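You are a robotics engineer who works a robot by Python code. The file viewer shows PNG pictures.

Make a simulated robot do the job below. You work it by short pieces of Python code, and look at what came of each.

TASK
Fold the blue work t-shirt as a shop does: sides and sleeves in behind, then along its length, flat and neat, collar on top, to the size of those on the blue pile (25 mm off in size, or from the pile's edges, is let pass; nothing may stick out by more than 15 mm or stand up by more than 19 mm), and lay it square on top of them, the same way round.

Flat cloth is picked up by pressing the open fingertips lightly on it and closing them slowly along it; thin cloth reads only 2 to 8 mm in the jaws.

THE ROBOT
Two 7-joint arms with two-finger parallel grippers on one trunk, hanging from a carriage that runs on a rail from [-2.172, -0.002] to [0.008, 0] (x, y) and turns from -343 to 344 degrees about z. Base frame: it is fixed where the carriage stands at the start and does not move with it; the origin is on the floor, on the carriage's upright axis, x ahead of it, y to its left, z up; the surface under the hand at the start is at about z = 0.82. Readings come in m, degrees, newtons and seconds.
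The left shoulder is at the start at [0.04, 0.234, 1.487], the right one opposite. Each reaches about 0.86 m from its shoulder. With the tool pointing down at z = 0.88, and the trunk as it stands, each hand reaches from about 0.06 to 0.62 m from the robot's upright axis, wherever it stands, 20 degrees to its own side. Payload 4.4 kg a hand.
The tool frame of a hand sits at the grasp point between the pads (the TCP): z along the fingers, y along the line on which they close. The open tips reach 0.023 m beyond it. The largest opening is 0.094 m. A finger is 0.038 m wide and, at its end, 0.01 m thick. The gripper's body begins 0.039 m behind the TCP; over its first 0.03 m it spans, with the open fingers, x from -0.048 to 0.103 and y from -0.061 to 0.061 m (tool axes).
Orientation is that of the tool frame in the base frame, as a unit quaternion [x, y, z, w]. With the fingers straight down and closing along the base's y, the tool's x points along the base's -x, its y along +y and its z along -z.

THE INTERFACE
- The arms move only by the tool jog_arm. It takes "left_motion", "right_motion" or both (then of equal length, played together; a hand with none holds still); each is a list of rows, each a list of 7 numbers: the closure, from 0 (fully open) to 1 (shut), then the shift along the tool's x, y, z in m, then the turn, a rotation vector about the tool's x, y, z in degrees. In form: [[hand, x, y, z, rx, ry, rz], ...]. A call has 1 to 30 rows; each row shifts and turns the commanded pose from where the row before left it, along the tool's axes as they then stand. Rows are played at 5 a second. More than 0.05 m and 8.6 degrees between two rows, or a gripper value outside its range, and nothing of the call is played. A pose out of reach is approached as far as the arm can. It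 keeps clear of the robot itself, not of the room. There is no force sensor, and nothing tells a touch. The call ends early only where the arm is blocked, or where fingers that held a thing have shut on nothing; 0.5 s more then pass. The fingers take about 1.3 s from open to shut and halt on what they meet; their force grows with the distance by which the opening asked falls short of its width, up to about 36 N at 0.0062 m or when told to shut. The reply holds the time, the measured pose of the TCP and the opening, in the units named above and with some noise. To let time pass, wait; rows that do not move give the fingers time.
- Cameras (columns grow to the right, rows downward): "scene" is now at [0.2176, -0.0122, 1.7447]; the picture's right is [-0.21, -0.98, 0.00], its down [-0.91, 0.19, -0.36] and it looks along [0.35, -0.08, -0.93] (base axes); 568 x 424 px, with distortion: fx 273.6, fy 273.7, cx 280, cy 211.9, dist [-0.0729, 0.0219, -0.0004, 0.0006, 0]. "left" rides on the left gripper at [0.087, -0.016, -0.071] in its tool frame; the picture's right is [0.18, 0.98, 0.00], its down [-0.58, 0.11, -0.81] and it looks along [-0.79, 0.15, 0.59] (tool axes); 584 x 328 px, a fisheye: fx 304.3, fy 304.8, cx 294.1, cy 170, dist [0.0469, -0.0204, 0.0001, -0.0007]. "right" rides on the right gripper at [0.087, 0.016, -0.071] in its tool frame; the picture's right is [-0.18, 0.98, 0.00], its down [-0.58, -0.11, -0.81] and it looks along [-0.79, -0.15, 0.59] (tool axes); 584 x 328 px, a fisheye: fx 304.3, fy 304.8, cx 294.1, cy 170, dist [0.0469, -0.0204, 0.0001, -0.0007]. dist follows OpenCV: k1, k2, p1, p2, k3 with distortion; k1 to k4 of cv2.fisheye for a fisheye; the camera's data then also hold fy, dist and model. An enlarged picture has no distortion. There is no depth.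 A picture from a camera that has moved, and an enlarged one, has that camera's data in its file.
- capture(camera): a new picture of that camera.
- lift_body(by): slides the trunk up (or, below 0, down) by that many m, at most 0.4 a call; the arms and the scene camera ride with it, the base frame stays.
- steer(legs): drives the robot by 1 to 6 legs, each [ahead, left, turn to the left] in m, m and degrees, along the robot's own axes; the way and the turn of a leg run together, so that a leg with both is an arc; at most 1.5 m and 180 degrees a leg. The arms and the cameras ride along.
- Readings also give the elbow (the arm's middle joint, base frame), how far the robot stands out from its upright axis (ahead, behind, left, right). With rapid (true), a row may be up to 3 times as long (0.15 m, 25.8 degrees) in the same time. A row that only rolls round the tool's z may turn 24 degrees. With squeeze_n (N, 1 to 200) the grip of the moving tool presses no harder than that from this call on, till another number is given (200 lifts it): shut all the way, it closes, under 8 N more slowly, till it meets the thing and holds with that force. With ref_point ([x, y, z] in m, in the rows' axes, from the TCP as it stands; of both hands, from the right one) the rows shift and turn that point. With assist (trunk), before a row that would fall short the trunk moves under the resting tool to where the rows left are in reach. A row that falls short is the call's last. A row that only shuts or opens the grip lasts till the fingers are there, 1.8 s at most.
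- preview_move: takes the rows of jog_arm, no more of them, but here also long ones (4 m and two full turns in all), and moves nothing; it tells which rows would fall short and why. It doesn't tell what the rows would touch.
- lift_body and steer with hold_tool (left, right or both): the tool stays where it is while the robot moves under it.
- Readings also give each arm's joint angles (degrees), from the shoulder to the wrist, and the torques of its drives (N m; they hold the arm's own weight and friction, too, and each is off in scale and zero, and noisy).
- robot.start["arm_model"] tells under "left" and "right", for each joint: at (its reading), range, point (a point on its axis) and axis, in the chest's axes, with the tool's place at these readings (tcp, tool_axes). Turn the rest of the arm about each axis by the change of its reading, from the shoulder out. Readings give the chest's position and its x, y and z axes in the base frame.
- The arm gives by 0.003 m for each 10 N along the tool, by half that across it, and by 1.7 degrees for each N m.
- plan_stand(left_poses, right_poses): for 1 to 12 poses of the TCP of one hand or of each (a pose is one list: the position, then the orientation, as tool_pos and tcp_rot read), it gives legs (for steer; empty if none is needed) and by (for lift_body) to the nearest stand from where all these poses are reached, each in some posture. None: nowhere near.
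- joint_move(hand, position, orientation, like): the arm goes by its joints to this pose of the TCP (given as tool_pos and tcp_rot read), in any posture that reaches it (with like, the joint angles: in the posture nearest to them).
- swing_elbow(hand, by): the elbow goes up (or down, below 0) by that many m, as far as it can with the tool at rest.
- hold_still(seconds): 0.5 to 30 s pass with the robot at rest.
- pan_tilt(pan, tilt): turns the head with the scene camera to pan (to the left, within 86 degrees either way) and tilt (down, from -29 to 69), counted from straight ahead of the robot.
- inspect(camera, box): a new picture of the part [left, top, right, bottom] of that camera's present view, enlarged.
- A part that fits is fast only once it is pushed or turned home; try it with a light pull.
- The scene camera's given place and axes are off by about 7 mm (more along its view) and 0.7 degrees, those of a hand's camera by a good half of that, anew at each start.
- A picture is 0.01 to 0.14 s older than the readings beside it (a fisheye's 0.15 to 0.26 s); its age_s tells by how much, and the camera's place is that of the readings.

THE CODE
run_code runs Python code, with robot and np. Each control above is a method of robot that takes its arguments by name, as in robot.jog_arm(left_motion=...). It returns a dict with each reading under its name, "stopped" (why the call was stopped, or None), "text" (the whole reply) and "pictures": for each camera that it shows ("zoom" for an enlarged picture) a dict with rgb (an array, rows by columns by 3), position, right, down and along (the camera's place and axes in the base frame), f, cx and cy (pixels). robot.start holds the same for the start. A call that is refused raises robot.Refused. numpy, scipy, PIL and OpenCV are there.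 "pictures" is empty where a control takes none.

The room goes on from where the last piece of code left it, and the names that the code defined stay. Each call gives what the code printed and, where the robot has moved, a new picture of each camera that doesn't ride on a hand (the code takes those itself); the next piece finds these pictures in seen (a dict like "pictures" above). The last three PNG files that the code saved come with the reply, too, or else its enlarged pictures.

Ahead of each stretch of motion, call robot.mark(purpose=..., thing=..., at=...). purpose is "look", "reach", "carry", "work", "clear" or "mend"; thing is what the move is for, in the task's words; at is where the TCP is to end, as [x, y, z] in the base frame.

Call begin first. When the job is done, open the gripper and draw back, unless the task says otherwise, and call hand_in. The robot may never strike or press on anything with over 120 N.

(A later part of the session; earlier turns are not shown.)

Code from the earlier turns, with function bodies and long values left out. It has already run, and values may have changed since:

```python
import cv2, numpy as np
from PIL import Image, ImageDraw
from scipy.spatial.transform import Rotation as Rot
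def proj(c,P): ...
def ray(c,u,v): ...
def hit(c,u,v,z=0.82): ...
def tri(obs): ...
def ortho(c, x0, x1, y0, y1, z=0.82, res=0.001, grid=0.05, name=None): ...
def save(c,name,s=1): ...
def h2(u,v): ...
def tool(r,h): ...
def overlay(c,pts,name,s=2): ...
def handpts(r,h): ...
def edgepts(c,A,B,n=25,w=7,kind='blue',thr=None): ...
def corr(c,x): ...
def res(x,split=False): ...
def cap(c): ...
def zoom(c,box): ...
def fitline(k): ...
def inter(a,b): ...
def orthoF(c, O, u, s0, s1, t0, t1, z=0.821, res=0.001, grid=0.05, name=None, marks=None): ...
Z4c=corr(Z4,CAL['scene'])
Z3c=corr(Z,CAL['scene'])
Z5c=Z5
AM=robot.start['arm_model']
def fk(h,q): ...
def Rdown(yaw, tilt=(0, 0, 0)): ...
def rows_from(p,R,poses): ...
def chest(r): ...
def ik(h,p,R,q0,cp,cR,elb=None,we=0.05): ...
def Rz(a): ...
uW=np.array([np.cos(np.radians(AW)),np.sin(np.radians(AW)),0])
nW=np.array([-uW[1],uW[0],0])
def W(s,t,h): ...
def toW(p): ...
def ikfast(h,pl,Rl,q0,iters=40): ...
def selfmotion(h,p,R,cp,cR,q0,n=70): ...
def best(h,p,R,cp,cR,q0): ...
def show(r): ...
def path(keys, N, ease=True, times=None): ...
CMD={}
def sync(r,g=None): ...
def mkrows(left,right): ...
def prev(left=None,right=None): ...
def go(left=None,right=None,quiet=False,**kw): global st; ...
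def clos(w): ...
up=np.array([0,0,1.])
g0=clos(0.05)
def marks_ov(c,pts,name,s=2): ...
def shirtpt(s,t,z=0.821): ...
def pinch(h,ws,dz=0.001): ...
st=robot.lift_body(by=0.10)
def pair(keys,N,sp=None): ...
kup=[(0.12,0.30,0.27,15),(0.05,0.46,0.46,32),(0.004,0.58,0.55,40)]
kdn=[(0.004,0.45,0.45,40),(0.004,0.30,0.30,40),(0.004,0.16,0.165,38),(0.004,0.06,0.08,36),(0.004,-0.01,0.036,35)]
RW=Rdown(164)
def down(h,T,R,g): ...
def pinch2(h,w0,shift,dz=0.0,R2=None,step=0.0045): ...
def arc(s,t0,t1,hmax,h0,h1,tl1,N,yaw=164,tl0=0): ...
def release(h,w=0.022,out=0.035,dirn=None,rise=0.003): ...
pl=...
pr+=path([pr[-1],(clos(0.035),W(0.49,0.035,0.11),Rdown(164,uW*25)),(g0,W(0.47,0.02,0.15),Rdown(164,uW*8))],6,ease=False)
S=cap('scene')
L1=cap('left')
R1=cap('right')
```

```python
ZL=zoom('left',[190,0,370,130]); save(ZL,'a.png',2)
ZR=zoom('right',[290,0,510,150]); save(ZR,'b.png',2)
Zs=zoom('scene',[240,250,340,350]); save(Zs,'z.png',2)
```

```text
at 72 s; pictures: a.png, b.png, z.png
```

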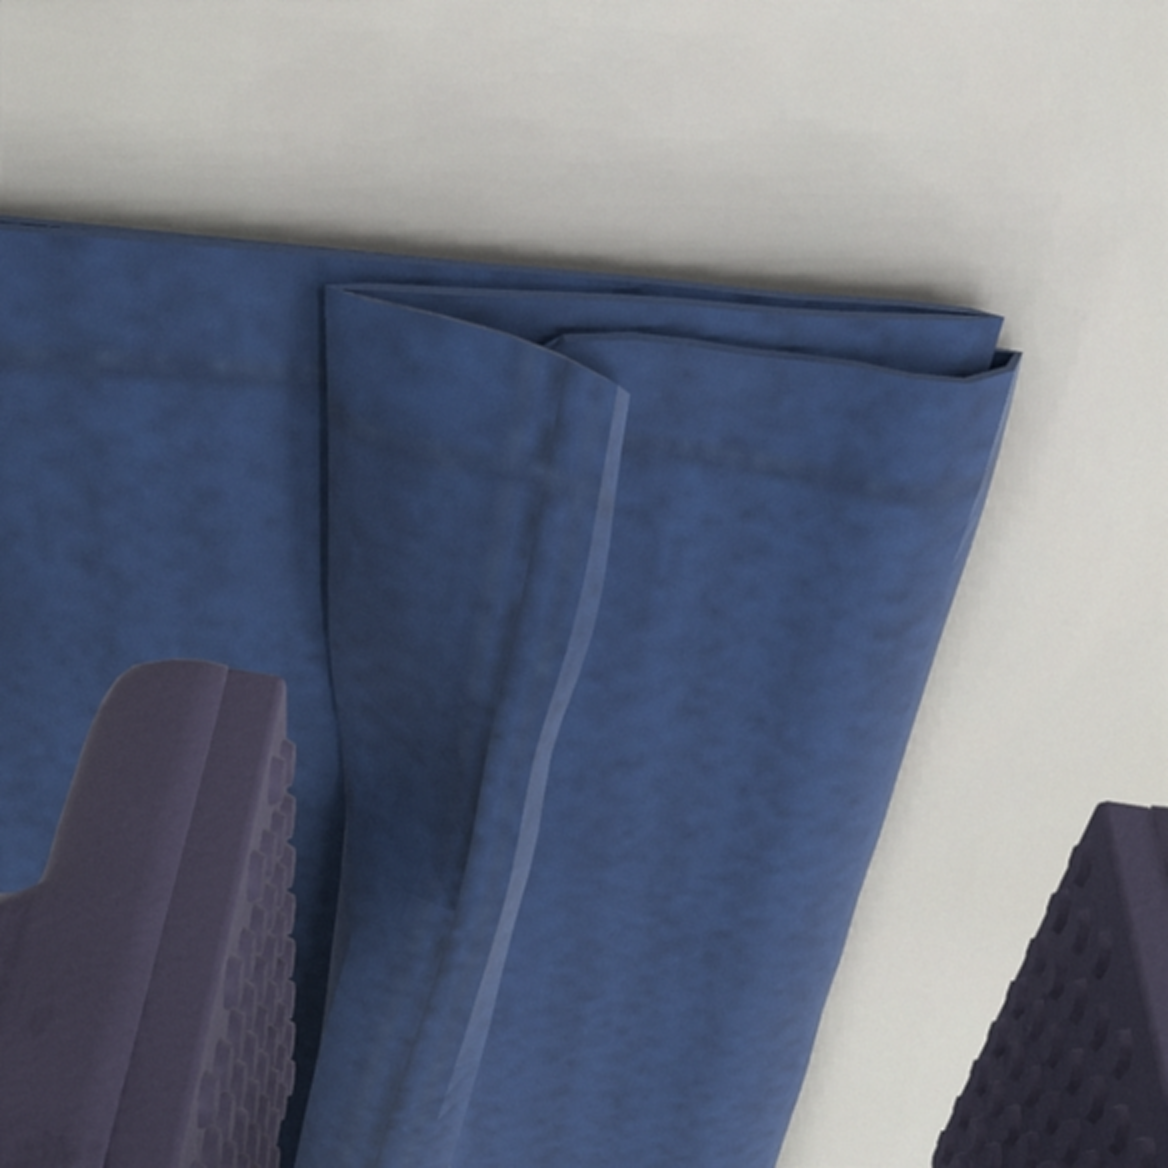

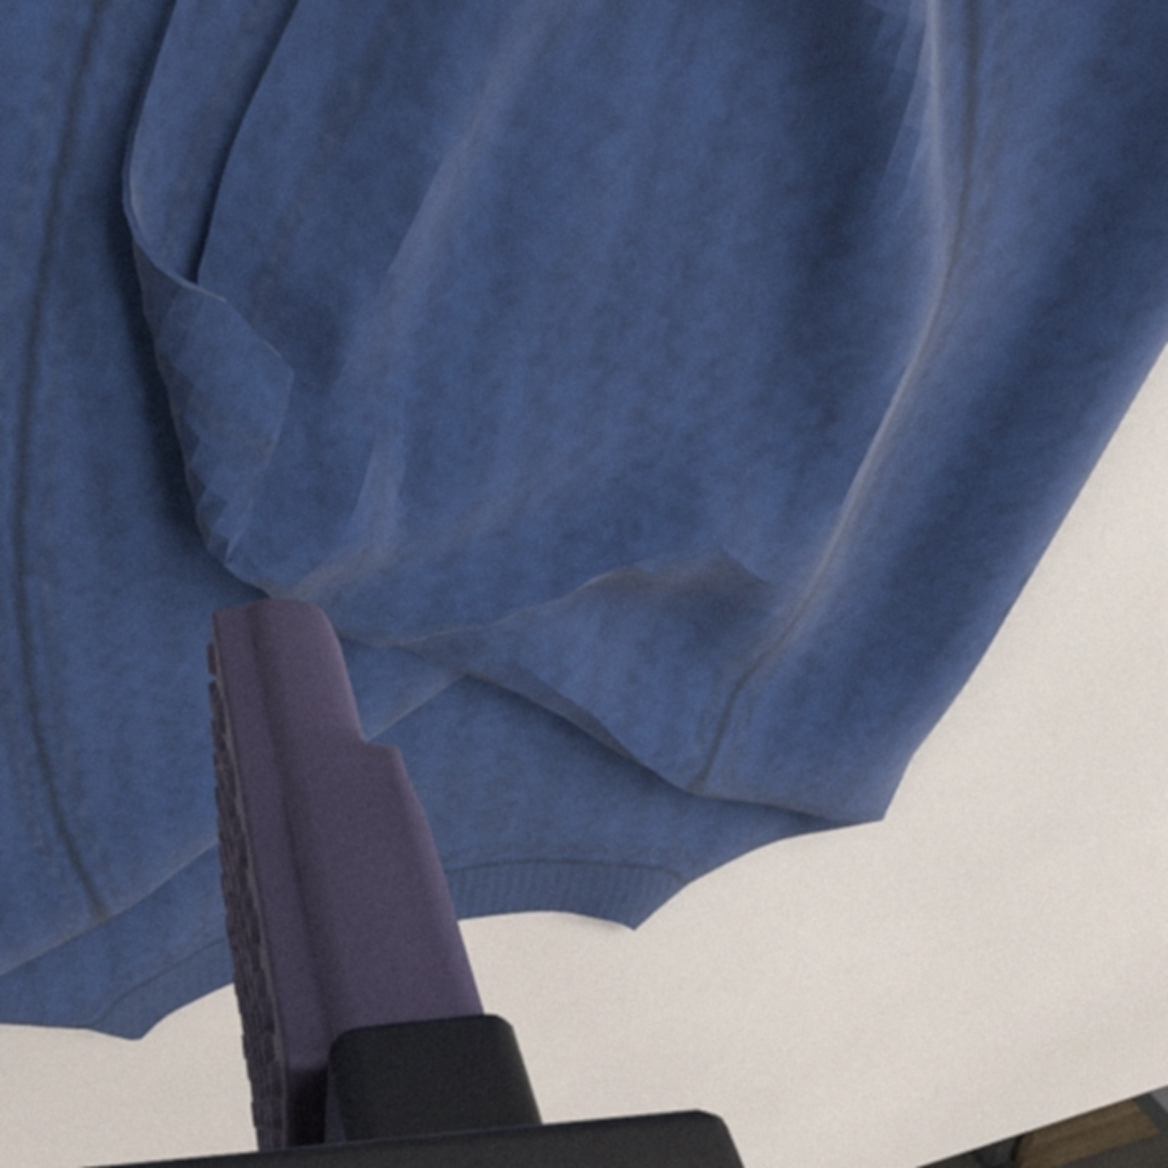

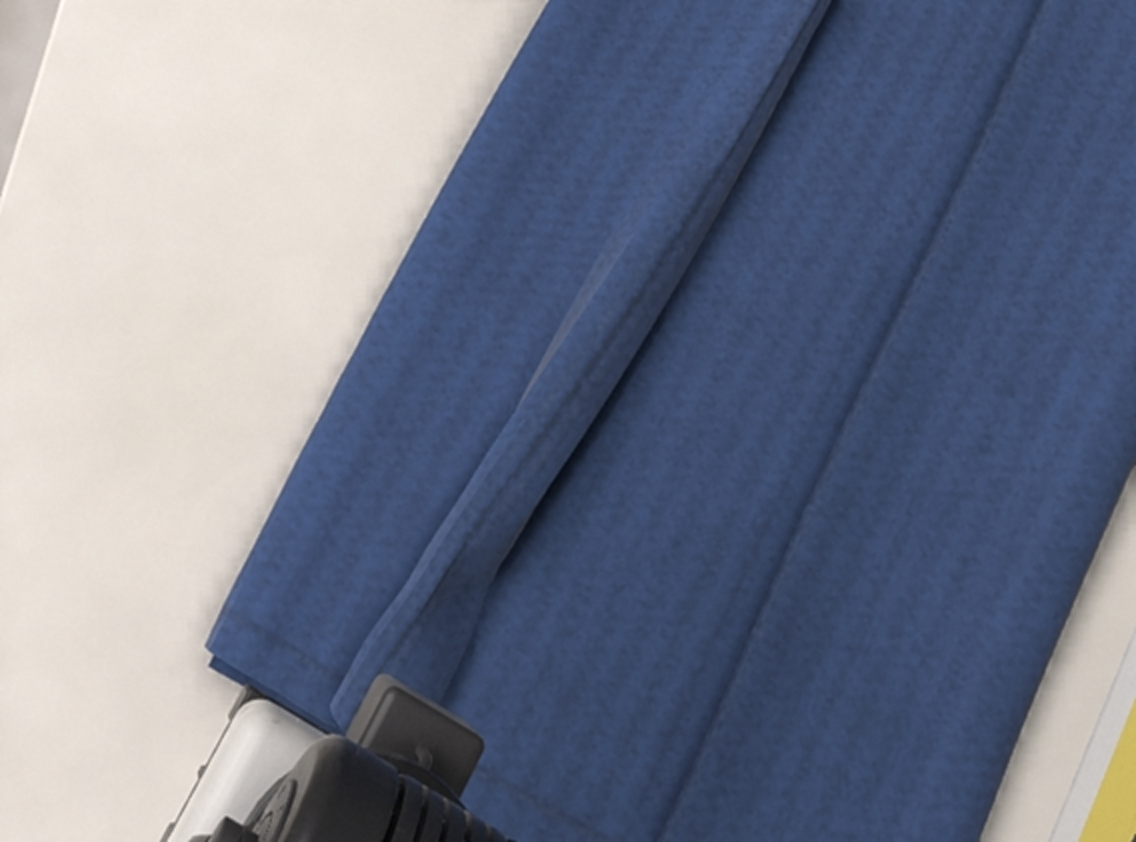

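```python
Zt=zoom('scene',[305,160,405,255])
for nm,o in {'curl hem':[(ZL,*h2(628,393)),(Zs,*h2(331,712))],'curl s.13':[(ZL,*h2(548,735)),(Zs,*h2(375,625))],'fold corner top':[(ZL,*h2(1021,352)),(Zs,*h2(206,647))],'fold corner low':[(ZL,*h2(1003,317)),(Zs,*h2(209,665))],
 'sleeve tip':[(ZR,*h2(222,298)),(Zt,*h2(628,515))],'sl2':[(ZR,*h2(292,372)),(Zt,*h2(645,492))],'ridge':[(ZR,*h2(718,550)),(Zt,*h2(468,277))],'seam':[(ZR,*h2(700,793)),(Zt,*h2(523,174))],'corner':[(ZR,*h2(884,820)),(Zt,*h2(416,53))],'neck':[(ZR,*h2(634,929)),(Zt,*h2(556,59))],'neck2':[(ZR,*h2(140,1038)),(Zt,*h2(879,212))]}.items():
    P,e=tri(o); print(nm,toW(P),e)
```

```text
curl hem [-0.0099  0.2064  0.0154] [array([ 1.4, -0.3]), array([0.6, 0.1])]
curl s.13 [0.0245 0.2028 0.0356] [array([16.1, -1.6]), array([5.6, 1.8])]
fold corner top [-0.0143  0.2589  0.0031] [array([-0.3,  0.1]), array([-0., -0.])]
fold corner low [-0.0189  0.2546  0.0041] [array([-0. , -0.1]), array([ 0.1, -0. ])]
sleeve tip [ 0.491   0.0827 -0.0059] [array([ 7.7, 25.4]), array([-3. ,  9.9])]
sl2 [0.4904 0.0852 0.0244] [array([ 3.4, 22.5]), array([-3.7,  7.6])]
ridge [ 0.5625  0.1865 -0.003 ] [array([-1.9,  8.4]), array([-2.6,  3.1])]
seam [0.6101 0.1851 0.0185] [array([-0.2,  0.3]), array([-0. ,  0.1])]
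corner [0.6495 0.25   0.0077] [array([ 0. , -0.2]), array([ 0.2, -0.1])]
neck [ 0.6844  0.1949 -0.0027] [array([ 0.3, -0.7]), array([ 0.5, -0.3])]
neck2 [ 0.6834  0.0424 -0.0048] [array([-0.1,  0.1]), array([-0., -0.])]
at 72 s; pictures: 126_zoom.png
```

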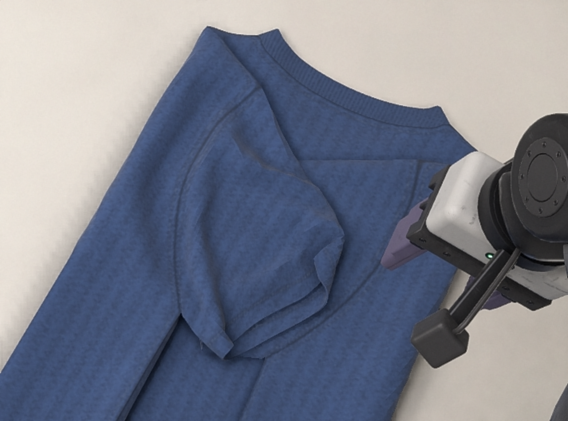

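```python
def tip(s,t,h,tl=0,yaw=164,g=1,tv=None):
    R=Rdown(yaw,uW*tl if tv is None else tv); return (g,W(s,t,h)-R[:,2]*0.023,R)
robot.mark(purpose='work',thing='blue work t-shirt: smooth the curled side edge',at=list(map(float,W(0.025,0.15,0.032))))
pl=path([CMD['left'],tip(0.01,0.232,0.06,-12),tip(0.02,0.234,0.022,-15)],8)
pl=[(min(1,g0+(i+1)*0.13),p,R) for i,(g,p,R) in enumerate(pl)]
pl+=[tip(0.02,t,h,tl) for t,h,tl in [(0.232,0.013,-15),(0.224,0.0115,-15),(0.215,0.0125,-15),(0.206,0.016,-14),(0.196,0.019,-12),(0.186,0.019,-9),(0.176,0.016,-6),(0.167,0.012,-3),(0.159,0.0095,0),(0.153,0.009,0)]]
prev(pl); go(pl)
L1=cap('left'); save(L1,'a.png',2); save(zoom('scene',[240,230,370,380]),'z.png',2)
```

```text
left_motion 18 max step 0.023 rot 4.8
every row is in reach
left err mm [ 0.  -0.2  1.1] deg 0.5
left pos [0.0614 0.1414 0.8521] W [0.02   0.1528 0.0331] open 0.0 elbow [-0.243, 0.201, 1.115] q [13.4, 13.1, -89.8, 90.0, 13.5, -77.5, -3.0]
right pos [ 0.4573 -0.1096  0.9682] W [0.4698 0.0207 0.1492] open 0.0503 elbow [0.134, -0.207, 1.164] q [-35.3, -11.6, 60.5, 116.7, 32.2, -84.3, 31.5]
t 75.9 chest [0.0, 0.0001, 1.4769] head 74.1 out [0.25, 0.24, 0.35, 0.52] stopped None
at 76 s; pictures: scene, a.png, z.png
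```

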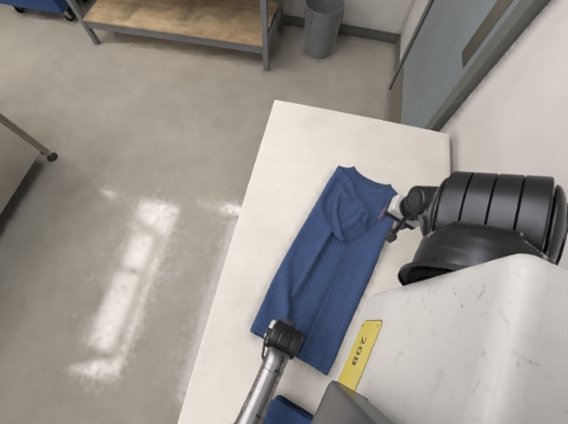

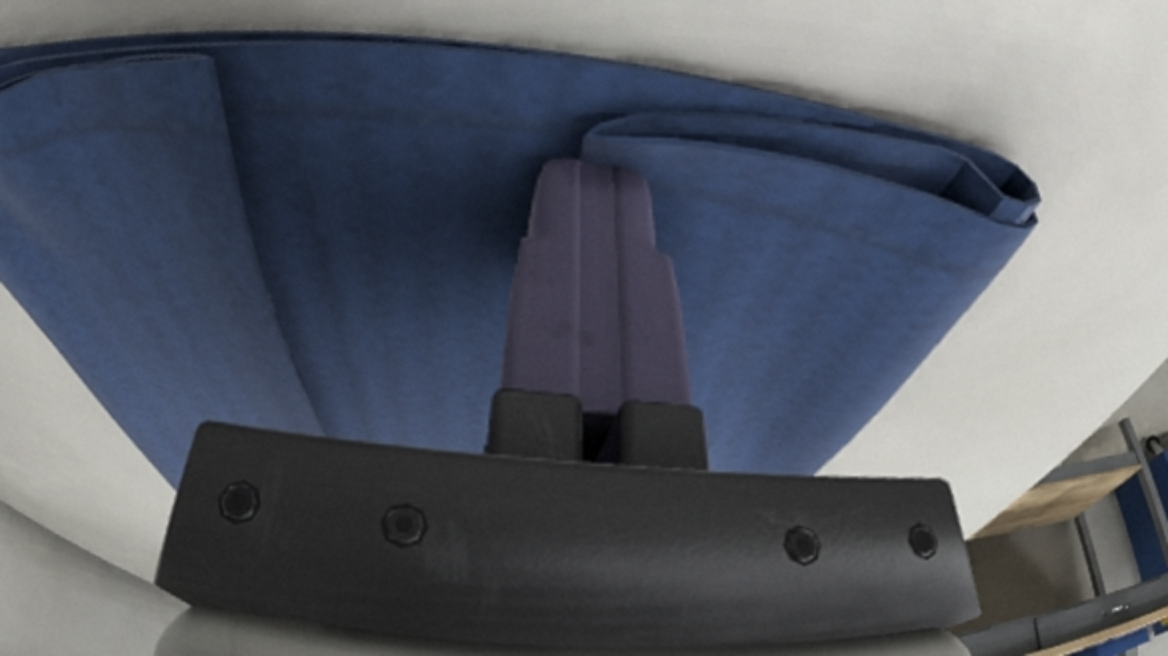

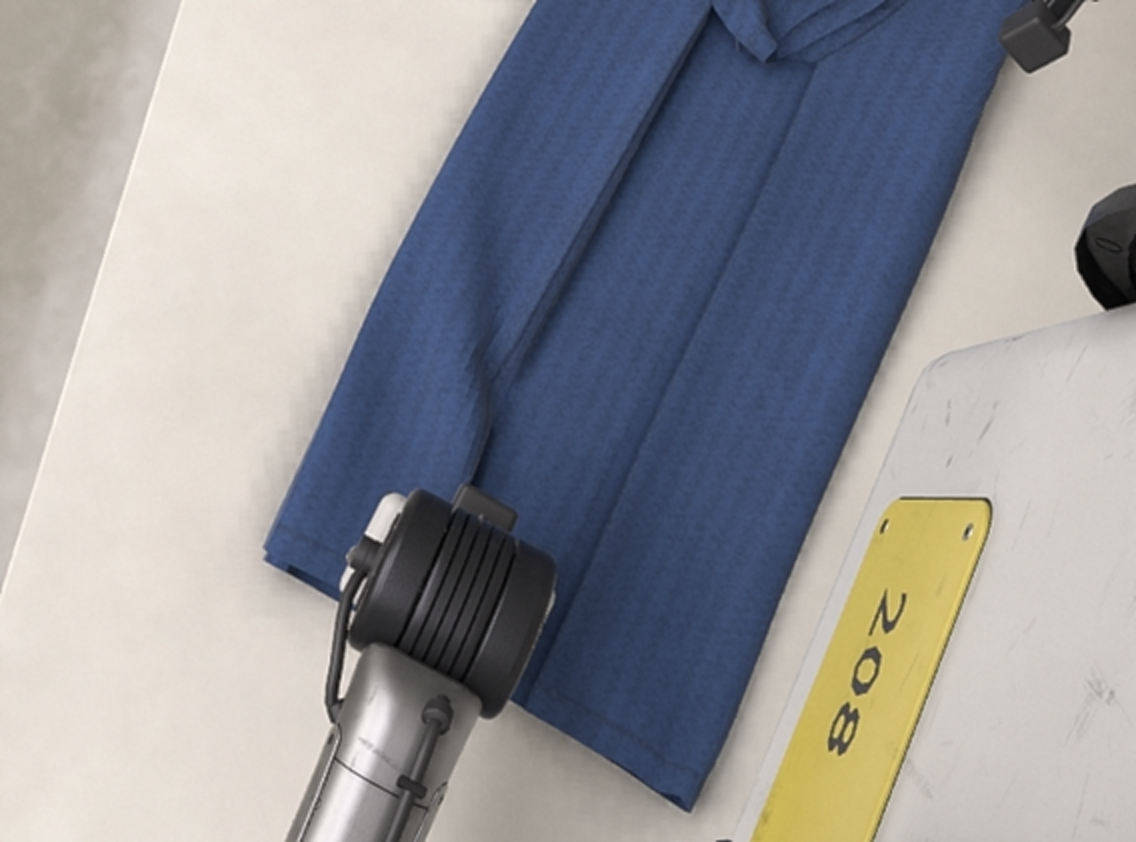

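```python
Zs=zoom('scene',[245,235,345,345]); save(Zs,'z.png',2)
Zw=zoom('scene',[230,150,430,390]); orthoF(Zw,[0,0],uW[:2],-0.08,0.72,-0.1,0.35,z=0.826,name='o.png',res=0.0008);
ZL=zoom('left',[270,30,540,240]); save(ZL,'a.png',2)
```

```text
at 76 s; pictures: z.png, o.png, a.png
```

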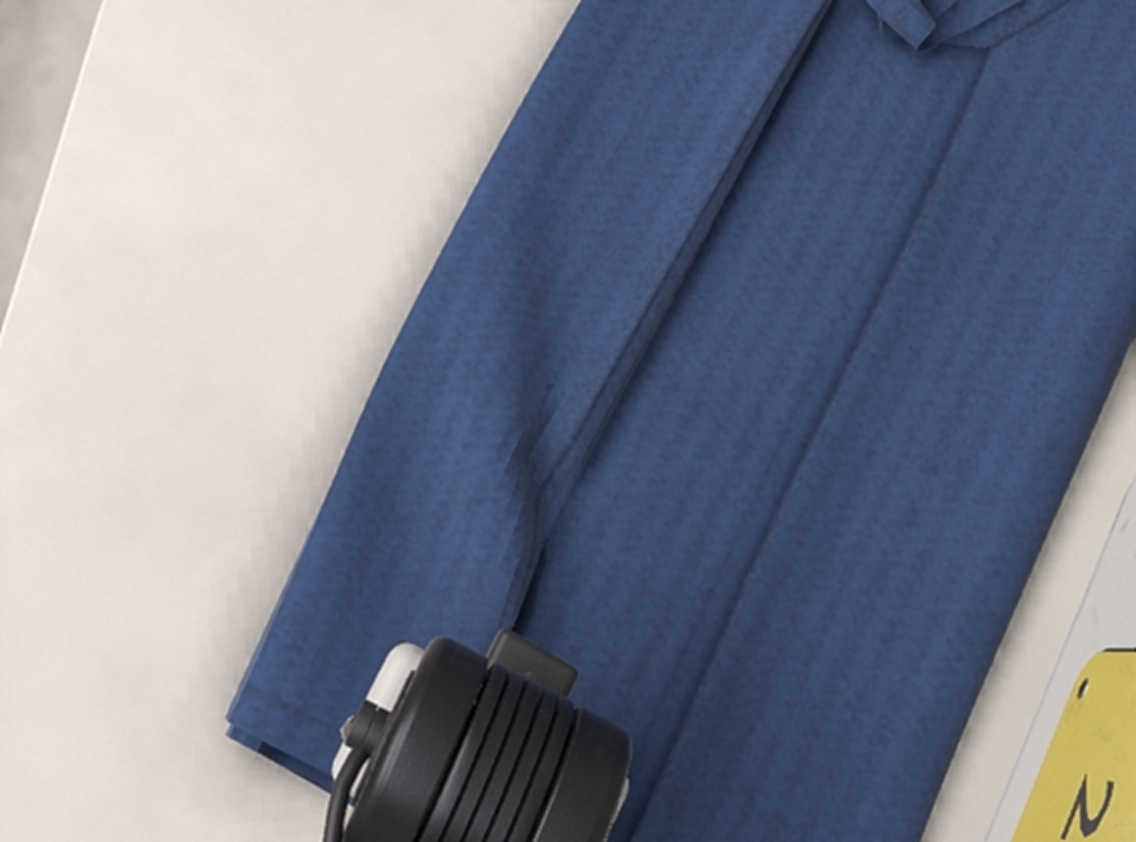

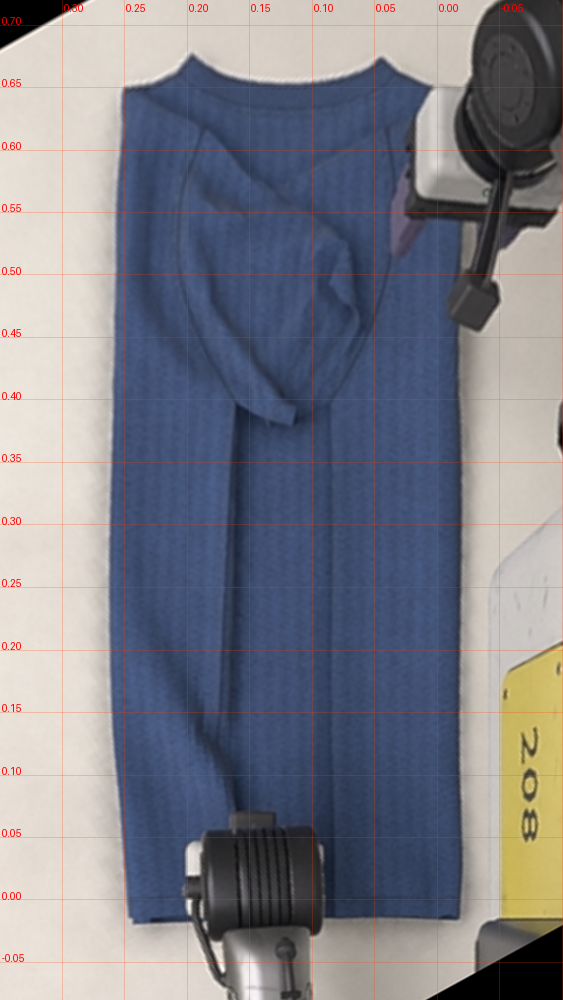

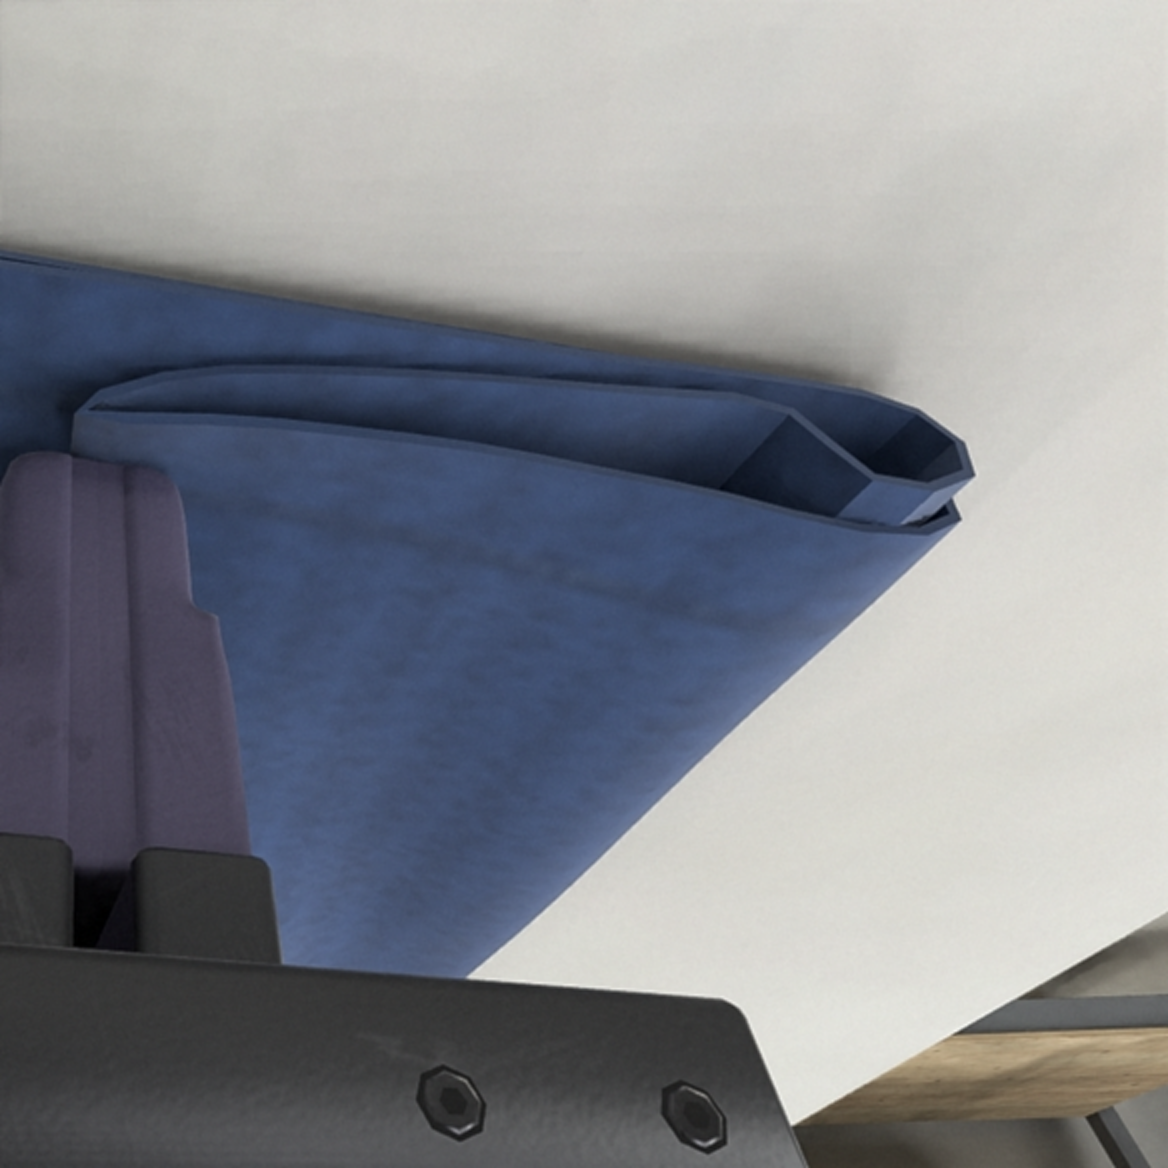

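```python
def simarm(h,q0,poses,cp,cR,sub=2,start=None):
    q=np.array(q0,float); rg=np.array(AM[h]['range']); out=[]
    for g,p,R in poses:
        pl_=cR.T@(np.array(p)-cp); Rl=cR.T@R
        for it in range(30):
            a,b,pts,ax=fk(h,q); e=np.r_[pl_-a,Rot.from_matrix(Rl@b.T).as_rotvec()]
            if np.abs(e).max()<2e-4: break
            J=np.vstack([np.cross(ax,a-pts).T,ax.T]); free=np.ones(7,bool)
            for _ in range(3):
                Jf=J*free; dq=Jf.T@np.linalg.solve(Jf@Jf.T+1e-4*np.eye(6),e); dq*=min(1,0.06/np.abs(dq).max())
                qn=q+np.degrees(dq); bad=((qn<rg[:,0]+1)&(dq<0))|((qn>rg[:,1]-1)&(dq>0))
                if not bad.any(): break
                free&=~bad
            q=np.clip(qn,rg[:,0]+0.5,rg[:,1]-0.5)
        a,b,pts,ax=fk(h,q); out.append((q.copy(),np.linalg.norm(pl_-a),pts@cR.T+cp))
    return out
cp,cR=chest(st)
# check against moves already made
tests=[('right',[19.7,5.8,43.2,60.8,-9.4,-78.8,49.5],[(1,W(0.495,0.43,0.065),RW)]+arc(0.4915,0.432,0.096,0.142,0.003,0.022,40,18),[-18.9,-10.0,73.4,84.6,59.5,-67.7,-4.6]),
('right',[-21.8,4.1,80.1,90.6,37.1,-87.6,11.0],path([(0,W(0.615,0,0.13),Rdown(164,uW*15)),(g0,W(0.53,0.30,0.125),Rdown(164,uW*4)),(g0,W(0.495,0.43,0.065),RW)],14),[19.7,5.8,43.2,60.8,-9.4,-78.8,49.5]),
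('left',[7.6,15.4,-109.0,111.7,-12.5,-99.5,16.6],path([(0,W(0.004,0.02,0.13),Rdown(164,uW*15)),(g0,W(0.007,0.22,0.125),Rdown(164,uW*4)),(g0,W(0.009,0.319,0.065),RW)],14),[29.0,12.4,-84.5,82.6,30.5,-75.3,-14.8]),
('left',[84.9,16.5,-80.7,100.8,46.6,-92.7,-10.5],path([(1,W(s,t,h),Rdown(164,uW*tl)) for s,t,h,tl in kup[-1:]+kdn[:3]],18),[38.2,5.9,-128.3,113.5,-3.9,-109.1,36.8]),
('right',[50.6,30.2,31.9,76.8,19.2,-102.1,55.4],path([(1,W(s+0.624,t,h),Rdown(164,uW*tl)) for s,t,h,tl in kup[-1:]+kdn[:3]],18),[-8.0,6.4,79.0,90.6,46.6,-86.5,12.6])]
for h,q0,ps,q1 in tests:
    o=simarm(h,q0,ps,cp,cR); print(h,np.round(o[-1][0]),q1,'elbow diff',np.round(o[-1][2][3]-(cR@fk(h,q1)[2][3]+cp),3))
print(robot.plan_stand(left_poses=[list(map(float,np.r_[W(0.63,0.21,0.04),Rot.from_matrix(Rdown(74)).as_quat()]))],right_poses=[list(map(float,np.r_[W(0.63,0.02,0.04),Rot.from_matrix(Rdown(254)).as_quat()]))])['text'])
```

```text
right [-17. -11.  77.  85.  57. -70.  -6.] [-18.9, -10.0, 73.4, 84.6, 59.5, -67.7, -4.6] elbow diff [ 0.     0.013 -0.003]
right [ 20.   6.  43.  61.  -9. -79.  50.] [19.7, 5.8, 43.2, 60.8, -9.4, -78.8, 49.5] elbow diff [ 0.002 -0.     0.001]
left [ 30.  12. -85.  83.  32. -75. -14.] [29.0, 12.4, -84.5, 82.6, 30.5, -75.3, -14.8] elbow diff [0.    0.003 0.002]
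left [  38.    6. -128.  114.   -4. -109.   36.] [38.2, 5.9, -128.3, 113.5, -3.9, -109.1, 36.8] elbow diff [-0.003  0.    -0.   ]
right [ -8.   6.  79.  91.  46. -87.  13.] [-8.0, 6.4, 79.0, 90.6, 46.6, -86.5, 12.6] elbow diff [ 0.001  0.002 -0.   ]
legs: [[0.0, 0.0, -90.0]]
by: -0.4
at 76 s; pictures: scene
```

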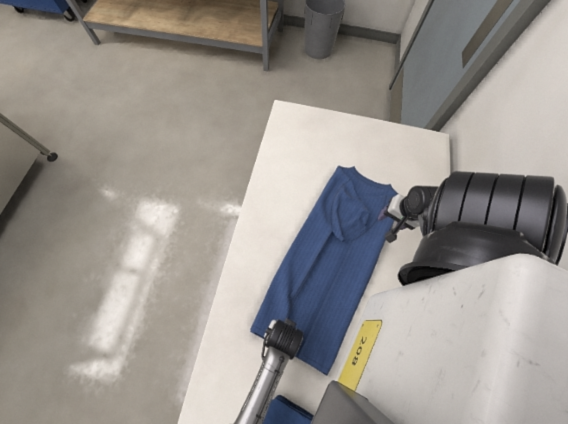

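```python
def ride(pose,cp0,cR0,cp1,cR1):
    g,p,R=pose; M=cR1@cR0.T; return (g,cp1+M@(np.array(p)-cp0),M@R)
def summ(h,o):
    rg=np.array(AM[h]['range']); Q=np.array([a[0] for a in o]); m=np.minimum(Q-rg[:,0],rg[:,1]-Q).min(0)
    E=np.array([a[2][3] for a in o])
    return '%s err %.3f elbow ymin %.3f zmin %.2f margins %s end q %s'%(h,max(a[1] for a in o),E[:,1].min(),E[:,2].min(),np.round(m).astype(int),np.round(Q[-1]).astype(int))
TL,TR=0.212,0.018
YL,YR=74,254
def foldkeys(t,yaw):
    return [(1,W(s,t,h),Rdown(yaw)) for s,h in [(0.01,0.028),(0.03,0.07),(0.12,0.125),(0.30,0.15),(0.45,0.14)]]
cp0,cR0=chest(st)
for hd,cx in((20,0.008),(10,0.008),(0,0.008),(-8,0.008),(10,-0.15)):
    cp1=np.array([cx,0,cp0[2]]); cR1=Rz(hd); print('--- heading',hd,cx)
    for h,t,yaw in(('left',TL,YL),('right',TR,YR),('right',TR,YL)):
        pre=ride((g0,W(0.0,t,0.14),Rdown(yaw)),cp1,cR1,cp0,cR0)
        o1=simarm(h,st[h+'_joint angles'],path([CMD[h],pre],12),cp0,cR0)
        o2=simarm(h,o1[-1][0],[(g0,W(0.0,t,hh),Rdown(yaw)) for hh in(0.1,0.06,0.03)]+path(foldkeys(t,yaw),12),cp1,cR1)
        print(yaw,summ(h,o1)); print('    ',summ(h,o2))
```

```text
--- heading 20 0.008
74 left err 0.000 elbow ymin 0.204 zmin 1.12 margins [ 80  37  43  17 149  35 143] end q [  24   47 -104  127   14  -78  -29]
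     left err 0.000 elbow ymin 0.270 zmin 1.19 margins [ 86  18  43  24 113  34 109] end q [ 49  -5 -86  54  51 -73 -63]
254 right err 0.000 elbow ymin -0.303 zmin 1.17 margins [  1   1  88  14 125  31 142] end q [-59 -15 -33 114 -39 -67 -30]
     right err 0.000 elbow ymin -0.201 zmin 1.10 margins [ 11   8 117  22 127  15 114] end q [ -5  -2   4 104  -1 -99 -58]
74 right err 0.002 elbow ymin -0.304 zmin 1.17 margins [  1   1  87  14 124  31  28] end q [-63 -21 -29 114 -40 -62 144]
     right err 0.000 elbow ymin -0.171 zmin 1.10 margins [  8   2 122  22 125  16  22] end q [ -4  -6   8 104  -6 -99 117]
--- heading 10 0.008
74 left err 0.000 elbow ymin 0.203 zmin 1.12 margins [ 80  37  44  15 150  35 152] end q [  18   50 -103  129    8  -77  -20]
     left err 0.000 elbow ymin 0.306 zmin 1.19 margins [ 81  31  44  23 112  35 118] end q [ 48   8 -84  66  52 -74 -54]
254 right err 0.000 elbow ymin -0.306 zmin 1.17 margins [  1   1  88  14 125  31 134] end q [-59 -14 -34 114 -39 -68 -38]
     right err 0.000 elbow ymin -0.172 zmin 1.11 margins [ 11  10 115  26 127  16 108] end q [  1  -8  -1  97  -8 -98 -64]
74 right err 0.005 elbow ymin -0.310 zmin 1.17 margins [  1   1  87  14 123  31  39] end q [-64 -22 -28 114 -41 -61 133]
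     right err 0.000 elbow ymin -0.131 zmin 1.11 margins [  7   1 122  26 125  18  33] end q [  1 -14   6  97 -14 -97 109]
--- heading 0 0.008
74 left err 0.000 elbow ymin 0.203 zmin 1.12 margins [ 77  37  46  14 150  34 162] end q [  11   52 -101  130    2  -77  -10]
     left err 0.000 elbow ymin 0.333 zmin 1.19 margins [ 76  43  46  22 112  37 126] end q [ 47  20 -83  77  52 -73 -46]
254 right err 0.005 elbow ymin -0.314 zmin 1.17 margins [  1   1  89  14 126  31 128] end q [-56 -10 -37 113 -38 -70 -44]
     right err 0.000 elbow ymin -0.152 zmin 1.11 margins [ 13   9 112  29 128  17 105] end q [  5 -12  -6  89 -12 -96 -67]
74 right err 0.010 elbow ymin -0.312 zmin 1.17 margins [  1   1  87  14 123  31  49] end q [-64 -22 -28 114 -41 -60 123]
     right err 0.000 elbow ymin -0.117 zmin 1.12 margins [  6   1 122  29 125  19  43] end q [  5 -18   0  89 -18 -94 106]
--- heading -8 0.008
74 left err 0.000 elbow ymin 0.199 zmin 1.12 margins [ 72  37  46  14 150  34 169] end q [   6   53 -101  130   -3  -76   -1]
     left err 0.000 elbow ymin 0.347 zmin 1.19 margins [ 71  52  47  20 112  39 132] end q [ 45  29 -82  84  52 -72 -40]
254 right err 0.005 elbow ymin -0.316 zmin 1.17 margins [  1   1  89  14 126  31 122] end q [-56  -9 -38 114 -38 -71 -50]
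     right err 0.000 elbow ymin -0.132 zmin 1.12 margins [ 13   5 111  31 128  19 101] end q [  8 -18  -9  83 -16 -94 -71]
74 right err 0.010 elbow ymin -0.317 zmin 1.17 margins [  1   1  87  14 123  31  56] end q [-64 -21 -29 114 -41 -60 116]
     right err 0.000 elbow ymin -0.115 zmin 1.13 margins [  6   1 122  31 125  20  50] end q [  8 -21  -5  83 -20 -93 106]
--- heading 10 -0.15
74 left err 0.000 elbow ymin 0.205 zmin 1.12 margins [ 80  37  55  26 133  36 139] end q [ 31  44 -92 118  31 -76 -33]
     left err 0.048 elbow ymin 0.150 zmin 1.19 margins [ 92   5  53   5 102  39  84] end q [ 59 -18 -77   7  62 -63 -88]
254 right err 0.000 elbow ymin -0.240 zmin 1.16 margins [ 17   5  89  14 133  27 129] end q [-34 -12 -30 114 -26 -88 -43]
     right err 0.000 elbow ymin -0.177 zmin 1.11 margins [ 33  11 119  36 140  16 110] end q [ 27  -2  -2  63  -1 -89 -62]
74 right err 0.000 elbow ymin -0.225 zmin 1.16 margins [ 17   1  87  14 133  30  46] end q [-39 -22 -23 114 -31 -82 126]
     right err 0.000 elbow ymin -0.150 zmin 1.12 margins [ 29   2 127  36 135  17  40] end q [ 27  -7   7  63  -9 -89 113]
at 76 s; pictures: none, as the robot has not moved
```

```python
ZTR=1.35
for hd,cx in((-8,-0.22),(-8,-0.30),(-3,-0.25)):
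    cp1=np.array([cx,0,cp0[2]]); cR1=Rz(hd); print('--- heading',hd,cx)
    cp2=np.array([cx,0,ZTR]); cp3=np.array([0.006,0,ZTR]); dzt=cp0[2]-ZTR
    for h,t,yaw in(('left',TL,YL),('right',TR,YR)):
        pre=ride((g0,W(0.0,t,0.075+dzt),Rdown(yaw)),cp1,cR1,cp0,cR0)
        ks=[CMD[h]]+([(1,CMD[h][1]+up*0.07,CMD[h][2])] if h=='left' else [])+[pre]
        o1=simarm(h,st[h+'_joint angles'],path(ks,14),cp0,cR0)
        mid=W(0.40,t,0.14)-np.array([0.006-cx,0,0])
        o2=simarm(h,o1[-1][0],[(g0,W(0.0,t,hh),Rdown(yaw)) for hh in(0.075,0.05,0.03)]+path([(1,W(0.005,t,0.03),Rdown(yaw)),(1,W(0.03,t,0.08),Rdown(yaw)),(1,mid,Rdown(yaw))],8),cp2,cR1)
        o3=simarm(h,o2[-1][0],path([(1,W(0.40,t,0.14),Rdown(yaw)),(1,W(0.53,t,0.09),Rdown(yaw)),(1,W(0.60,t,0.04),Rdown(yaw)),(1,W(0.63,t,0.04),Rdown(yaw,nW*-15))],10),cp3,cR1)
        print(toW(pre[1]).round(3)); print('  ',summ(h,o1)); print('  ',summ(h,o2),o2[2][2][3].round(2)); print('  ',summ(h,o3))
print(Rdown(74,nW*-15)[:,2]@uW)
```

```text
--- heading -8 -0.22
[-0.241  0.247  0.202]
   left err 0.000 elbow ymin 0.203 zmin 1.12 margins [ 80  37  57  14 128  19 148] end q [ 26  58 -79 129  36 -77 -24]
   left err 0.000 elbow ymin 0.401 zmin 1.13 margins [ 90  61  66  15 110  25 141] end q [ 45  38 -72 111  54 -90 -31] [-0.01  0.5   1.13]
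   left err 0.000 elbow ymin 0.224 zmin 1.13 margins [112  34  74  35 107  25 109] end q [ 53  12 -73  48  49 -59 -59]
[-0.049  0.22   0.202]
   right err 0.000 elbow ymin -0.236 zmin 1.13 margins [ 18   6  89   9 133  10 122] end q [ -18  -13  -41  112  -22 -105  -50]
   right err 0.014 elbow ymin -0.131 zmin 0.99 margins [ 48   2 106  32 139   2  98] end q [   3  -21  -14  106  -22 -113  -74] [-0.29 -0.13  1.  ]
   right err 0.010 elbow ymin -0.171 zmin 1.01 margins [ 70   2 133  39 143   1  97] end q [ 33 -15  -3  52 -16 -73 -69]
--- heading -8 -0.3
[-0.252  0.326  0.202]
   left err 0.000 elbow ymin 0.204 zmin 1.12 margins [ 80  37  57  19 119  20 139] end q [ 32  55 -74 119  45 -77 -33]
   left err 0.000 elbow ymin 0.401 zmin 1.13 margins [ 95  61  71  25 110  24 136] end q [ 45  38 -71 111  54 -91 -31] [-0.06  0.48  1.13]
   left err 0.000 elbow ymin 0.223 zmin 1.13 margins [111  34  75  35 108  24 109] end q [ 53  12 -72  48  49 -59 -59]
[-0.06   0.3    0.202]
   right err 0.000 elbow ymin -0.220 zmin 1.11 margins [ 23   7  89  10 133   8 126] end q [  -3  -13  -39  102  -13 -107  -46]
   right err 0.007 elbow ymin -0.143 zmin 0.99 margins [ 62   1 108  37 142   1  97] end q [   3  -22  -14  107  -22 -114  -75] [-0.28 -0.14  0.99]
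   right err 0.004 elbow ymin -0.170 zmin 1.01 margins [ 70   1 133  38 142   1  97] end q [ 33 -15  -3  52 -16 -73 -70]
--- heading -3 -0.25
[-0.22   0.297  0.202]
   left err 0.000 elbow ymin 0.203 zmin 1.12 margins [ 80  37  57  18 123  20 140] end q [ 31  52 -78 123  41 -80 -32]
   left err 0.000 elbow ymin 0.394 zmin 1.12 margins [ 95  55  67  21 111  23 137] end q [ 47  32 -73 107  53 -92 -35] [-0.05  0.49  1.12]
   left err 0.000 elbow ymin 0.193 zmin 1.13 margins [113  24  74  31 107  24 102] end q [ 55   3 -73  37  51 -57 -65]
[-0.031  0.254  0.202]
   right err 0.000 elbow ymin -0.228 zmin 1.12 margins [ 21   7  89  10 133   8 127] end q [ -12  -11  -38  111  -17 -107  -45]
   right err 0.012 elbow ymin -0.151 zmin 0.99 margins [ 53   2 109  31 141   1  96] end q [   1  -21  -10  110  -23 -114  -76] [-0.27 -0.15  0.99]
   right err 0.009 elbow ymin -0.163 zmin 1.01 margins [ 69   2 138  35 141   1  96] end q [ 30 -13   2  60 -17 -75 -71]
0.25881904510252074
at 76 s; pictures: none, as the robot has not moved
```

```python
hd,cx=-5.0,-0.28
g1=clos(0.056)
cp1=np.array([cx,0,cp0[2]]); cR1=Rz(hd); dzt=cp0[2]-ZTR
preL=ride((g1,W(0.0,TL,0.085+dzt),Rdown(YL)),cp1,cR1,cp0,cR0); preR=ride((g1,W(0.0,TR,0.085+dzt),Rdown(YR)),cp1,cR1,cp0,cR0)
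pl=path([CMD['left'],(1,CMD['left'][1]+up*0.05,CMD['left'][2]),preL],16); pr=path([CMD['right'],preR],16)
prev(pl,pr)
for h,ps in(('left',pl),('right',pr)): print(summ(h,simarm(h,st[h+'_joint angles'],ps,cp0,cR0)))
print(min(np.linalg.norm(a[1]-b[1]) for a,b in zip(pl,pr)))
```

```text
left_motion 16 max step 0.043 rot 1.0
right_motion 16 max step 0.045 rot 13.0
every row is in reach
left err 0.000 elbow ymin 0.203 zmin 1.12 margins [ 80  37  57  18 119  20 139] end q [ 33  53 -75 122  45 -80 -33]
right err 0.000 elbow ymin -0.223 zmin 1.11 margins [ 22   7  88   9 133   6 127] end q [  -7  -11  -39  108  -14 -109  -45]
0.19213463693048943
at 76 s; pictures: scene
```

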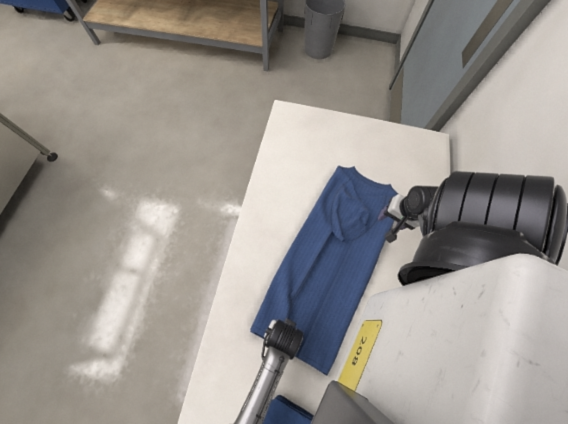

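```python
pl=path([CMD['left'],(1,CMD['left'][1]+up*0.05,CMD['left'][2]),preL],23); pr=path([CMD['right'],preR],23,ease=False)
prev(pl,pr)
robot.mark(purpose='reach',thing='blue work t-shirt, hem corners',at=list(map(float,W(0.0,TR,0.085))))
go(pl,pr)
```

```text
left_motion 23 max step 0.030 rot 0.6
right_motion 23 max step 0.025 rot 7.4
every row is in reach
left err mm [-0.5 -1.   2. ] deg 0.6
right err mm [1.  2.3 0.1] deg 0.2
left pos [-0.1367  0.3699  1.0329] W [-0.2334  0.3179  0.2139] open 0.0551 elbow [-0.45, 0.314, 1.273] q [32.4, 53.7, -75.1, 122.1, 44.6, -79.8, -32.5]
right pos [0.0378 0.2855 1.031 ] W [-0.0424  0.2849  0.212 ] open 0.0562 elbow [0.176, 0.001, 1.107] q [-2.1, -6.7, -43.6, 107.7, -6.9, -110.5, -37.7]
t 81.1 chest [-0.0001, 0.0003, 1.4769] head 74.1 out [0.37, 0.09, 0.59, 0.3] stopped None
at 81 s; pictures: scene
```

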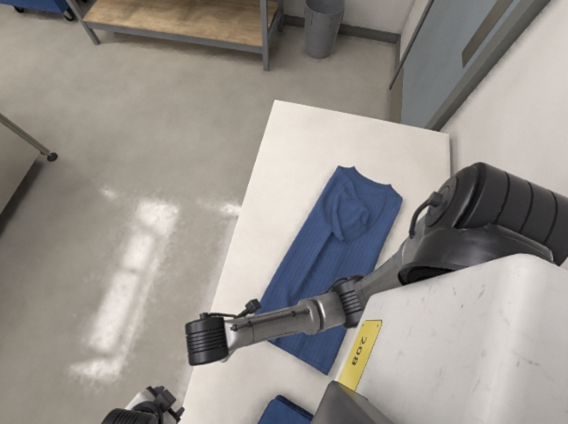

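```python
a=np.radians(hd)
st=robot.steer(legs=[[0,0,hd-74.1],[float(cx*np.cos(a)),float(-cx*np.sin(a)),0]]); show(st)
st=robot.pan_tilt(pan=0,tilt=69)
S=cap('scene'); SP1=S; ZP1=zoom('scene',[200,280,400,424]); save(ZP1,'a.png',2)
orthoF(S,[0,0],uW[:2],-0.45,0.8,-0.35,0.45,z=0.826,name='o.png',res=0.0012);
```

```text
left pos [0.0567 0.2065 1.0328] W [-0.0024  0.2141  0.2138] open 0.0551 elbow [-0.059, 0.502, 1.274] q [32.4, 53.7, -75.1, 122.1, 44.6, -79.8, -32.5]
right pos [0.008  0.0185 1.0311] W [0.0026 0.02   0.2121] open 0.0562 elbow [-0.244, -0.173, 1.107] q [-2.1, -6.7, -43.5, 107.8, -6.9, -110.5, -37.7]
t 86.7 chest [-0.2789, -0.0001, 1.4769] head -4.6 out [0.37, 0.09, 0.59, 0.3] stopped None
at 88 s; pictures: scene, a.png, o.png
```

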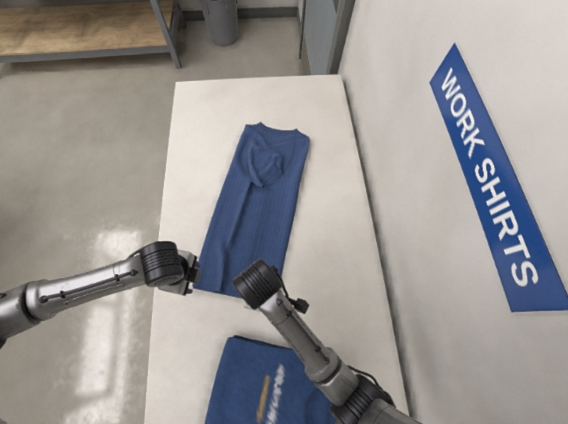

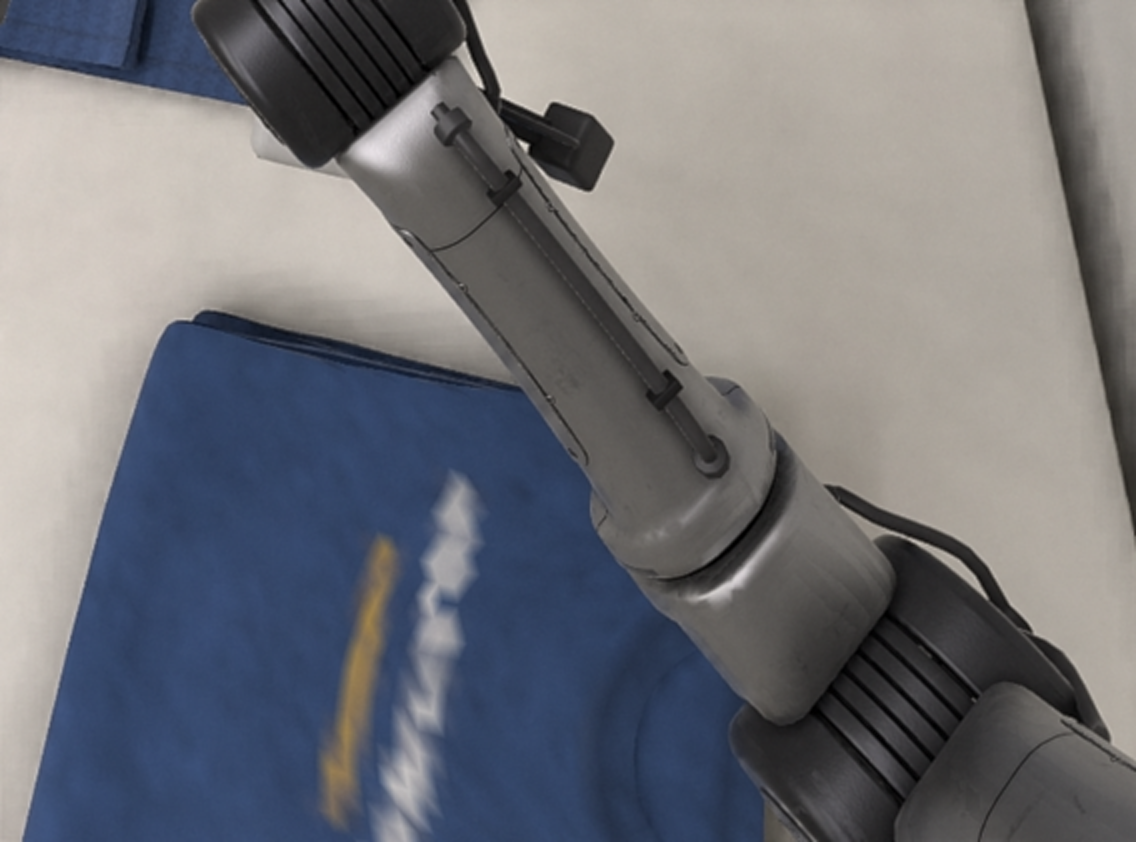

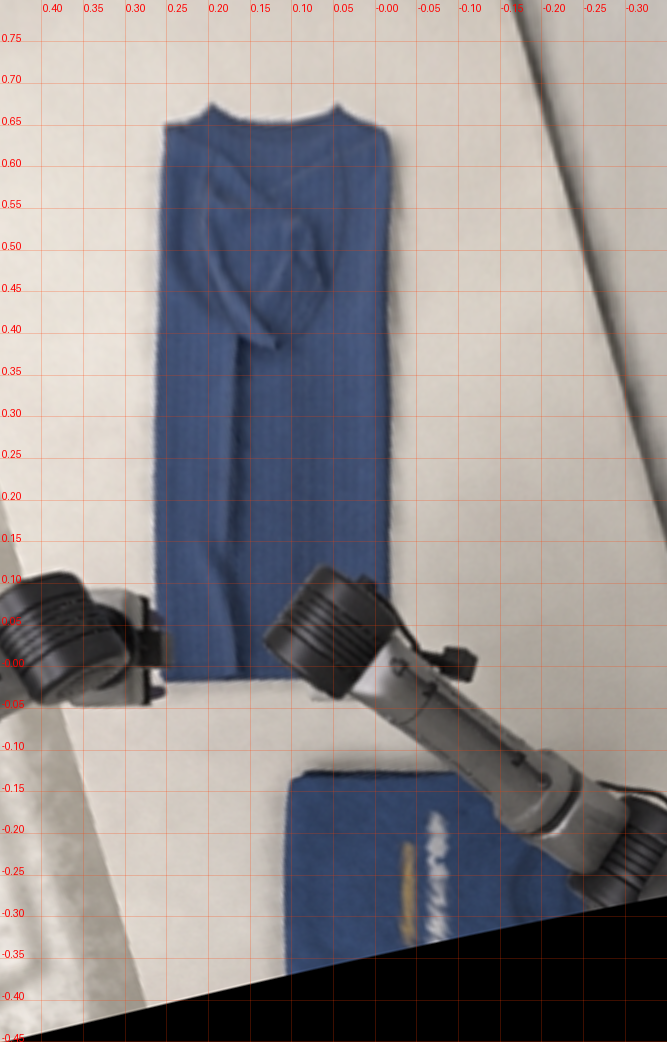

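```python
for o in ([(ZP1,*h2(383,537)),(Z4c,*h2(553,532)),(Z3c,*h2(408,638))],[(ZP1,*h2(335,826)),(Z4c,*h2(640,312)),(Z3c,*h2(460,355))],[(ZP1,*h2(455,470)),(Z4c,*h2(472,575))],[(ZP1,*h2(168,324)),(Z4c,*h2(733,790)),(Z5c,*h2(447,423))]):
    P,e=tri(o); print(P,toW(P),e)
st=robot.lift_body(by=float(ZTR-1.4769)); show(st); sync(st)
L1=cap('left'); R1=cap('right')
orthoF(L1,[0,0],uW[:2],-0.1,0.15,-0.05,0.3,z=0.825,name='a.png',res=0.0004,grid=0.02); orthoF(R1,[0,0],uW[:2],-0.1,0.15,-0.05,0.3,z=0.825,name='b.png',res=0.0004,grid=0.02);
Image.fromarray(cv2.resize(np.vstack([L1['rgb'],R1['rgb']]),None,fx=1.7,fy=1.7,interpolation=cv2.INTER_CUBIC)).save('z.png')
```

```text
[-0.2039  0.0204  0.875 ] [-0.2016 -0.0366  0.056 ] [array([-1.4, -0.9]), array([-1.7, -1. ]), array([ 0.5, -0.3])]
[-0.3199  0.0475  0.8758] [-0.3206 -0.0425  0.0568] [array([-0.1, -0.8]), array([ 0.5, -0.4]), array([-0.6, -0. ])]
[-0.1778 -0.0171  0.8659] [-0.1662 -0.0655  0.0469] [array([-1.9, -1.4]), array([-1.5, -1.7])]
[-0.1008  0.1274  0.8712] [-0.132   0.0946  0.0522] [array([-0.5,  0.1]), array([-3.5,  0.2]), array([-6.3,  0.1])]
left pos [0.0566 0.2066 0.9065] W [-0.0025  0.2142  0.0875] open 0.0551 elbow [-0.06, 0.502, 1.147] q [32.4, 53.7, -75.0, 122.2, 44.6, -79.9, -32.5]
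right pos [0.008  0.0184 0.9048] W [0.0026 0.0199 0.0858] open 0.0562 elbow [-0.244, -0.172, 0.98] q [-2.1, -6.8, -43.5, 107.8, -7.0, -110.6, -37.8]
t 90.5 chest [-0.2793, -0.0001, 1.3501] head -4.6 out [0.37, 0.09, 0.59, 0.3] stopped None
at 91 s; pictures: scene, a.png, b.png, z.png
```

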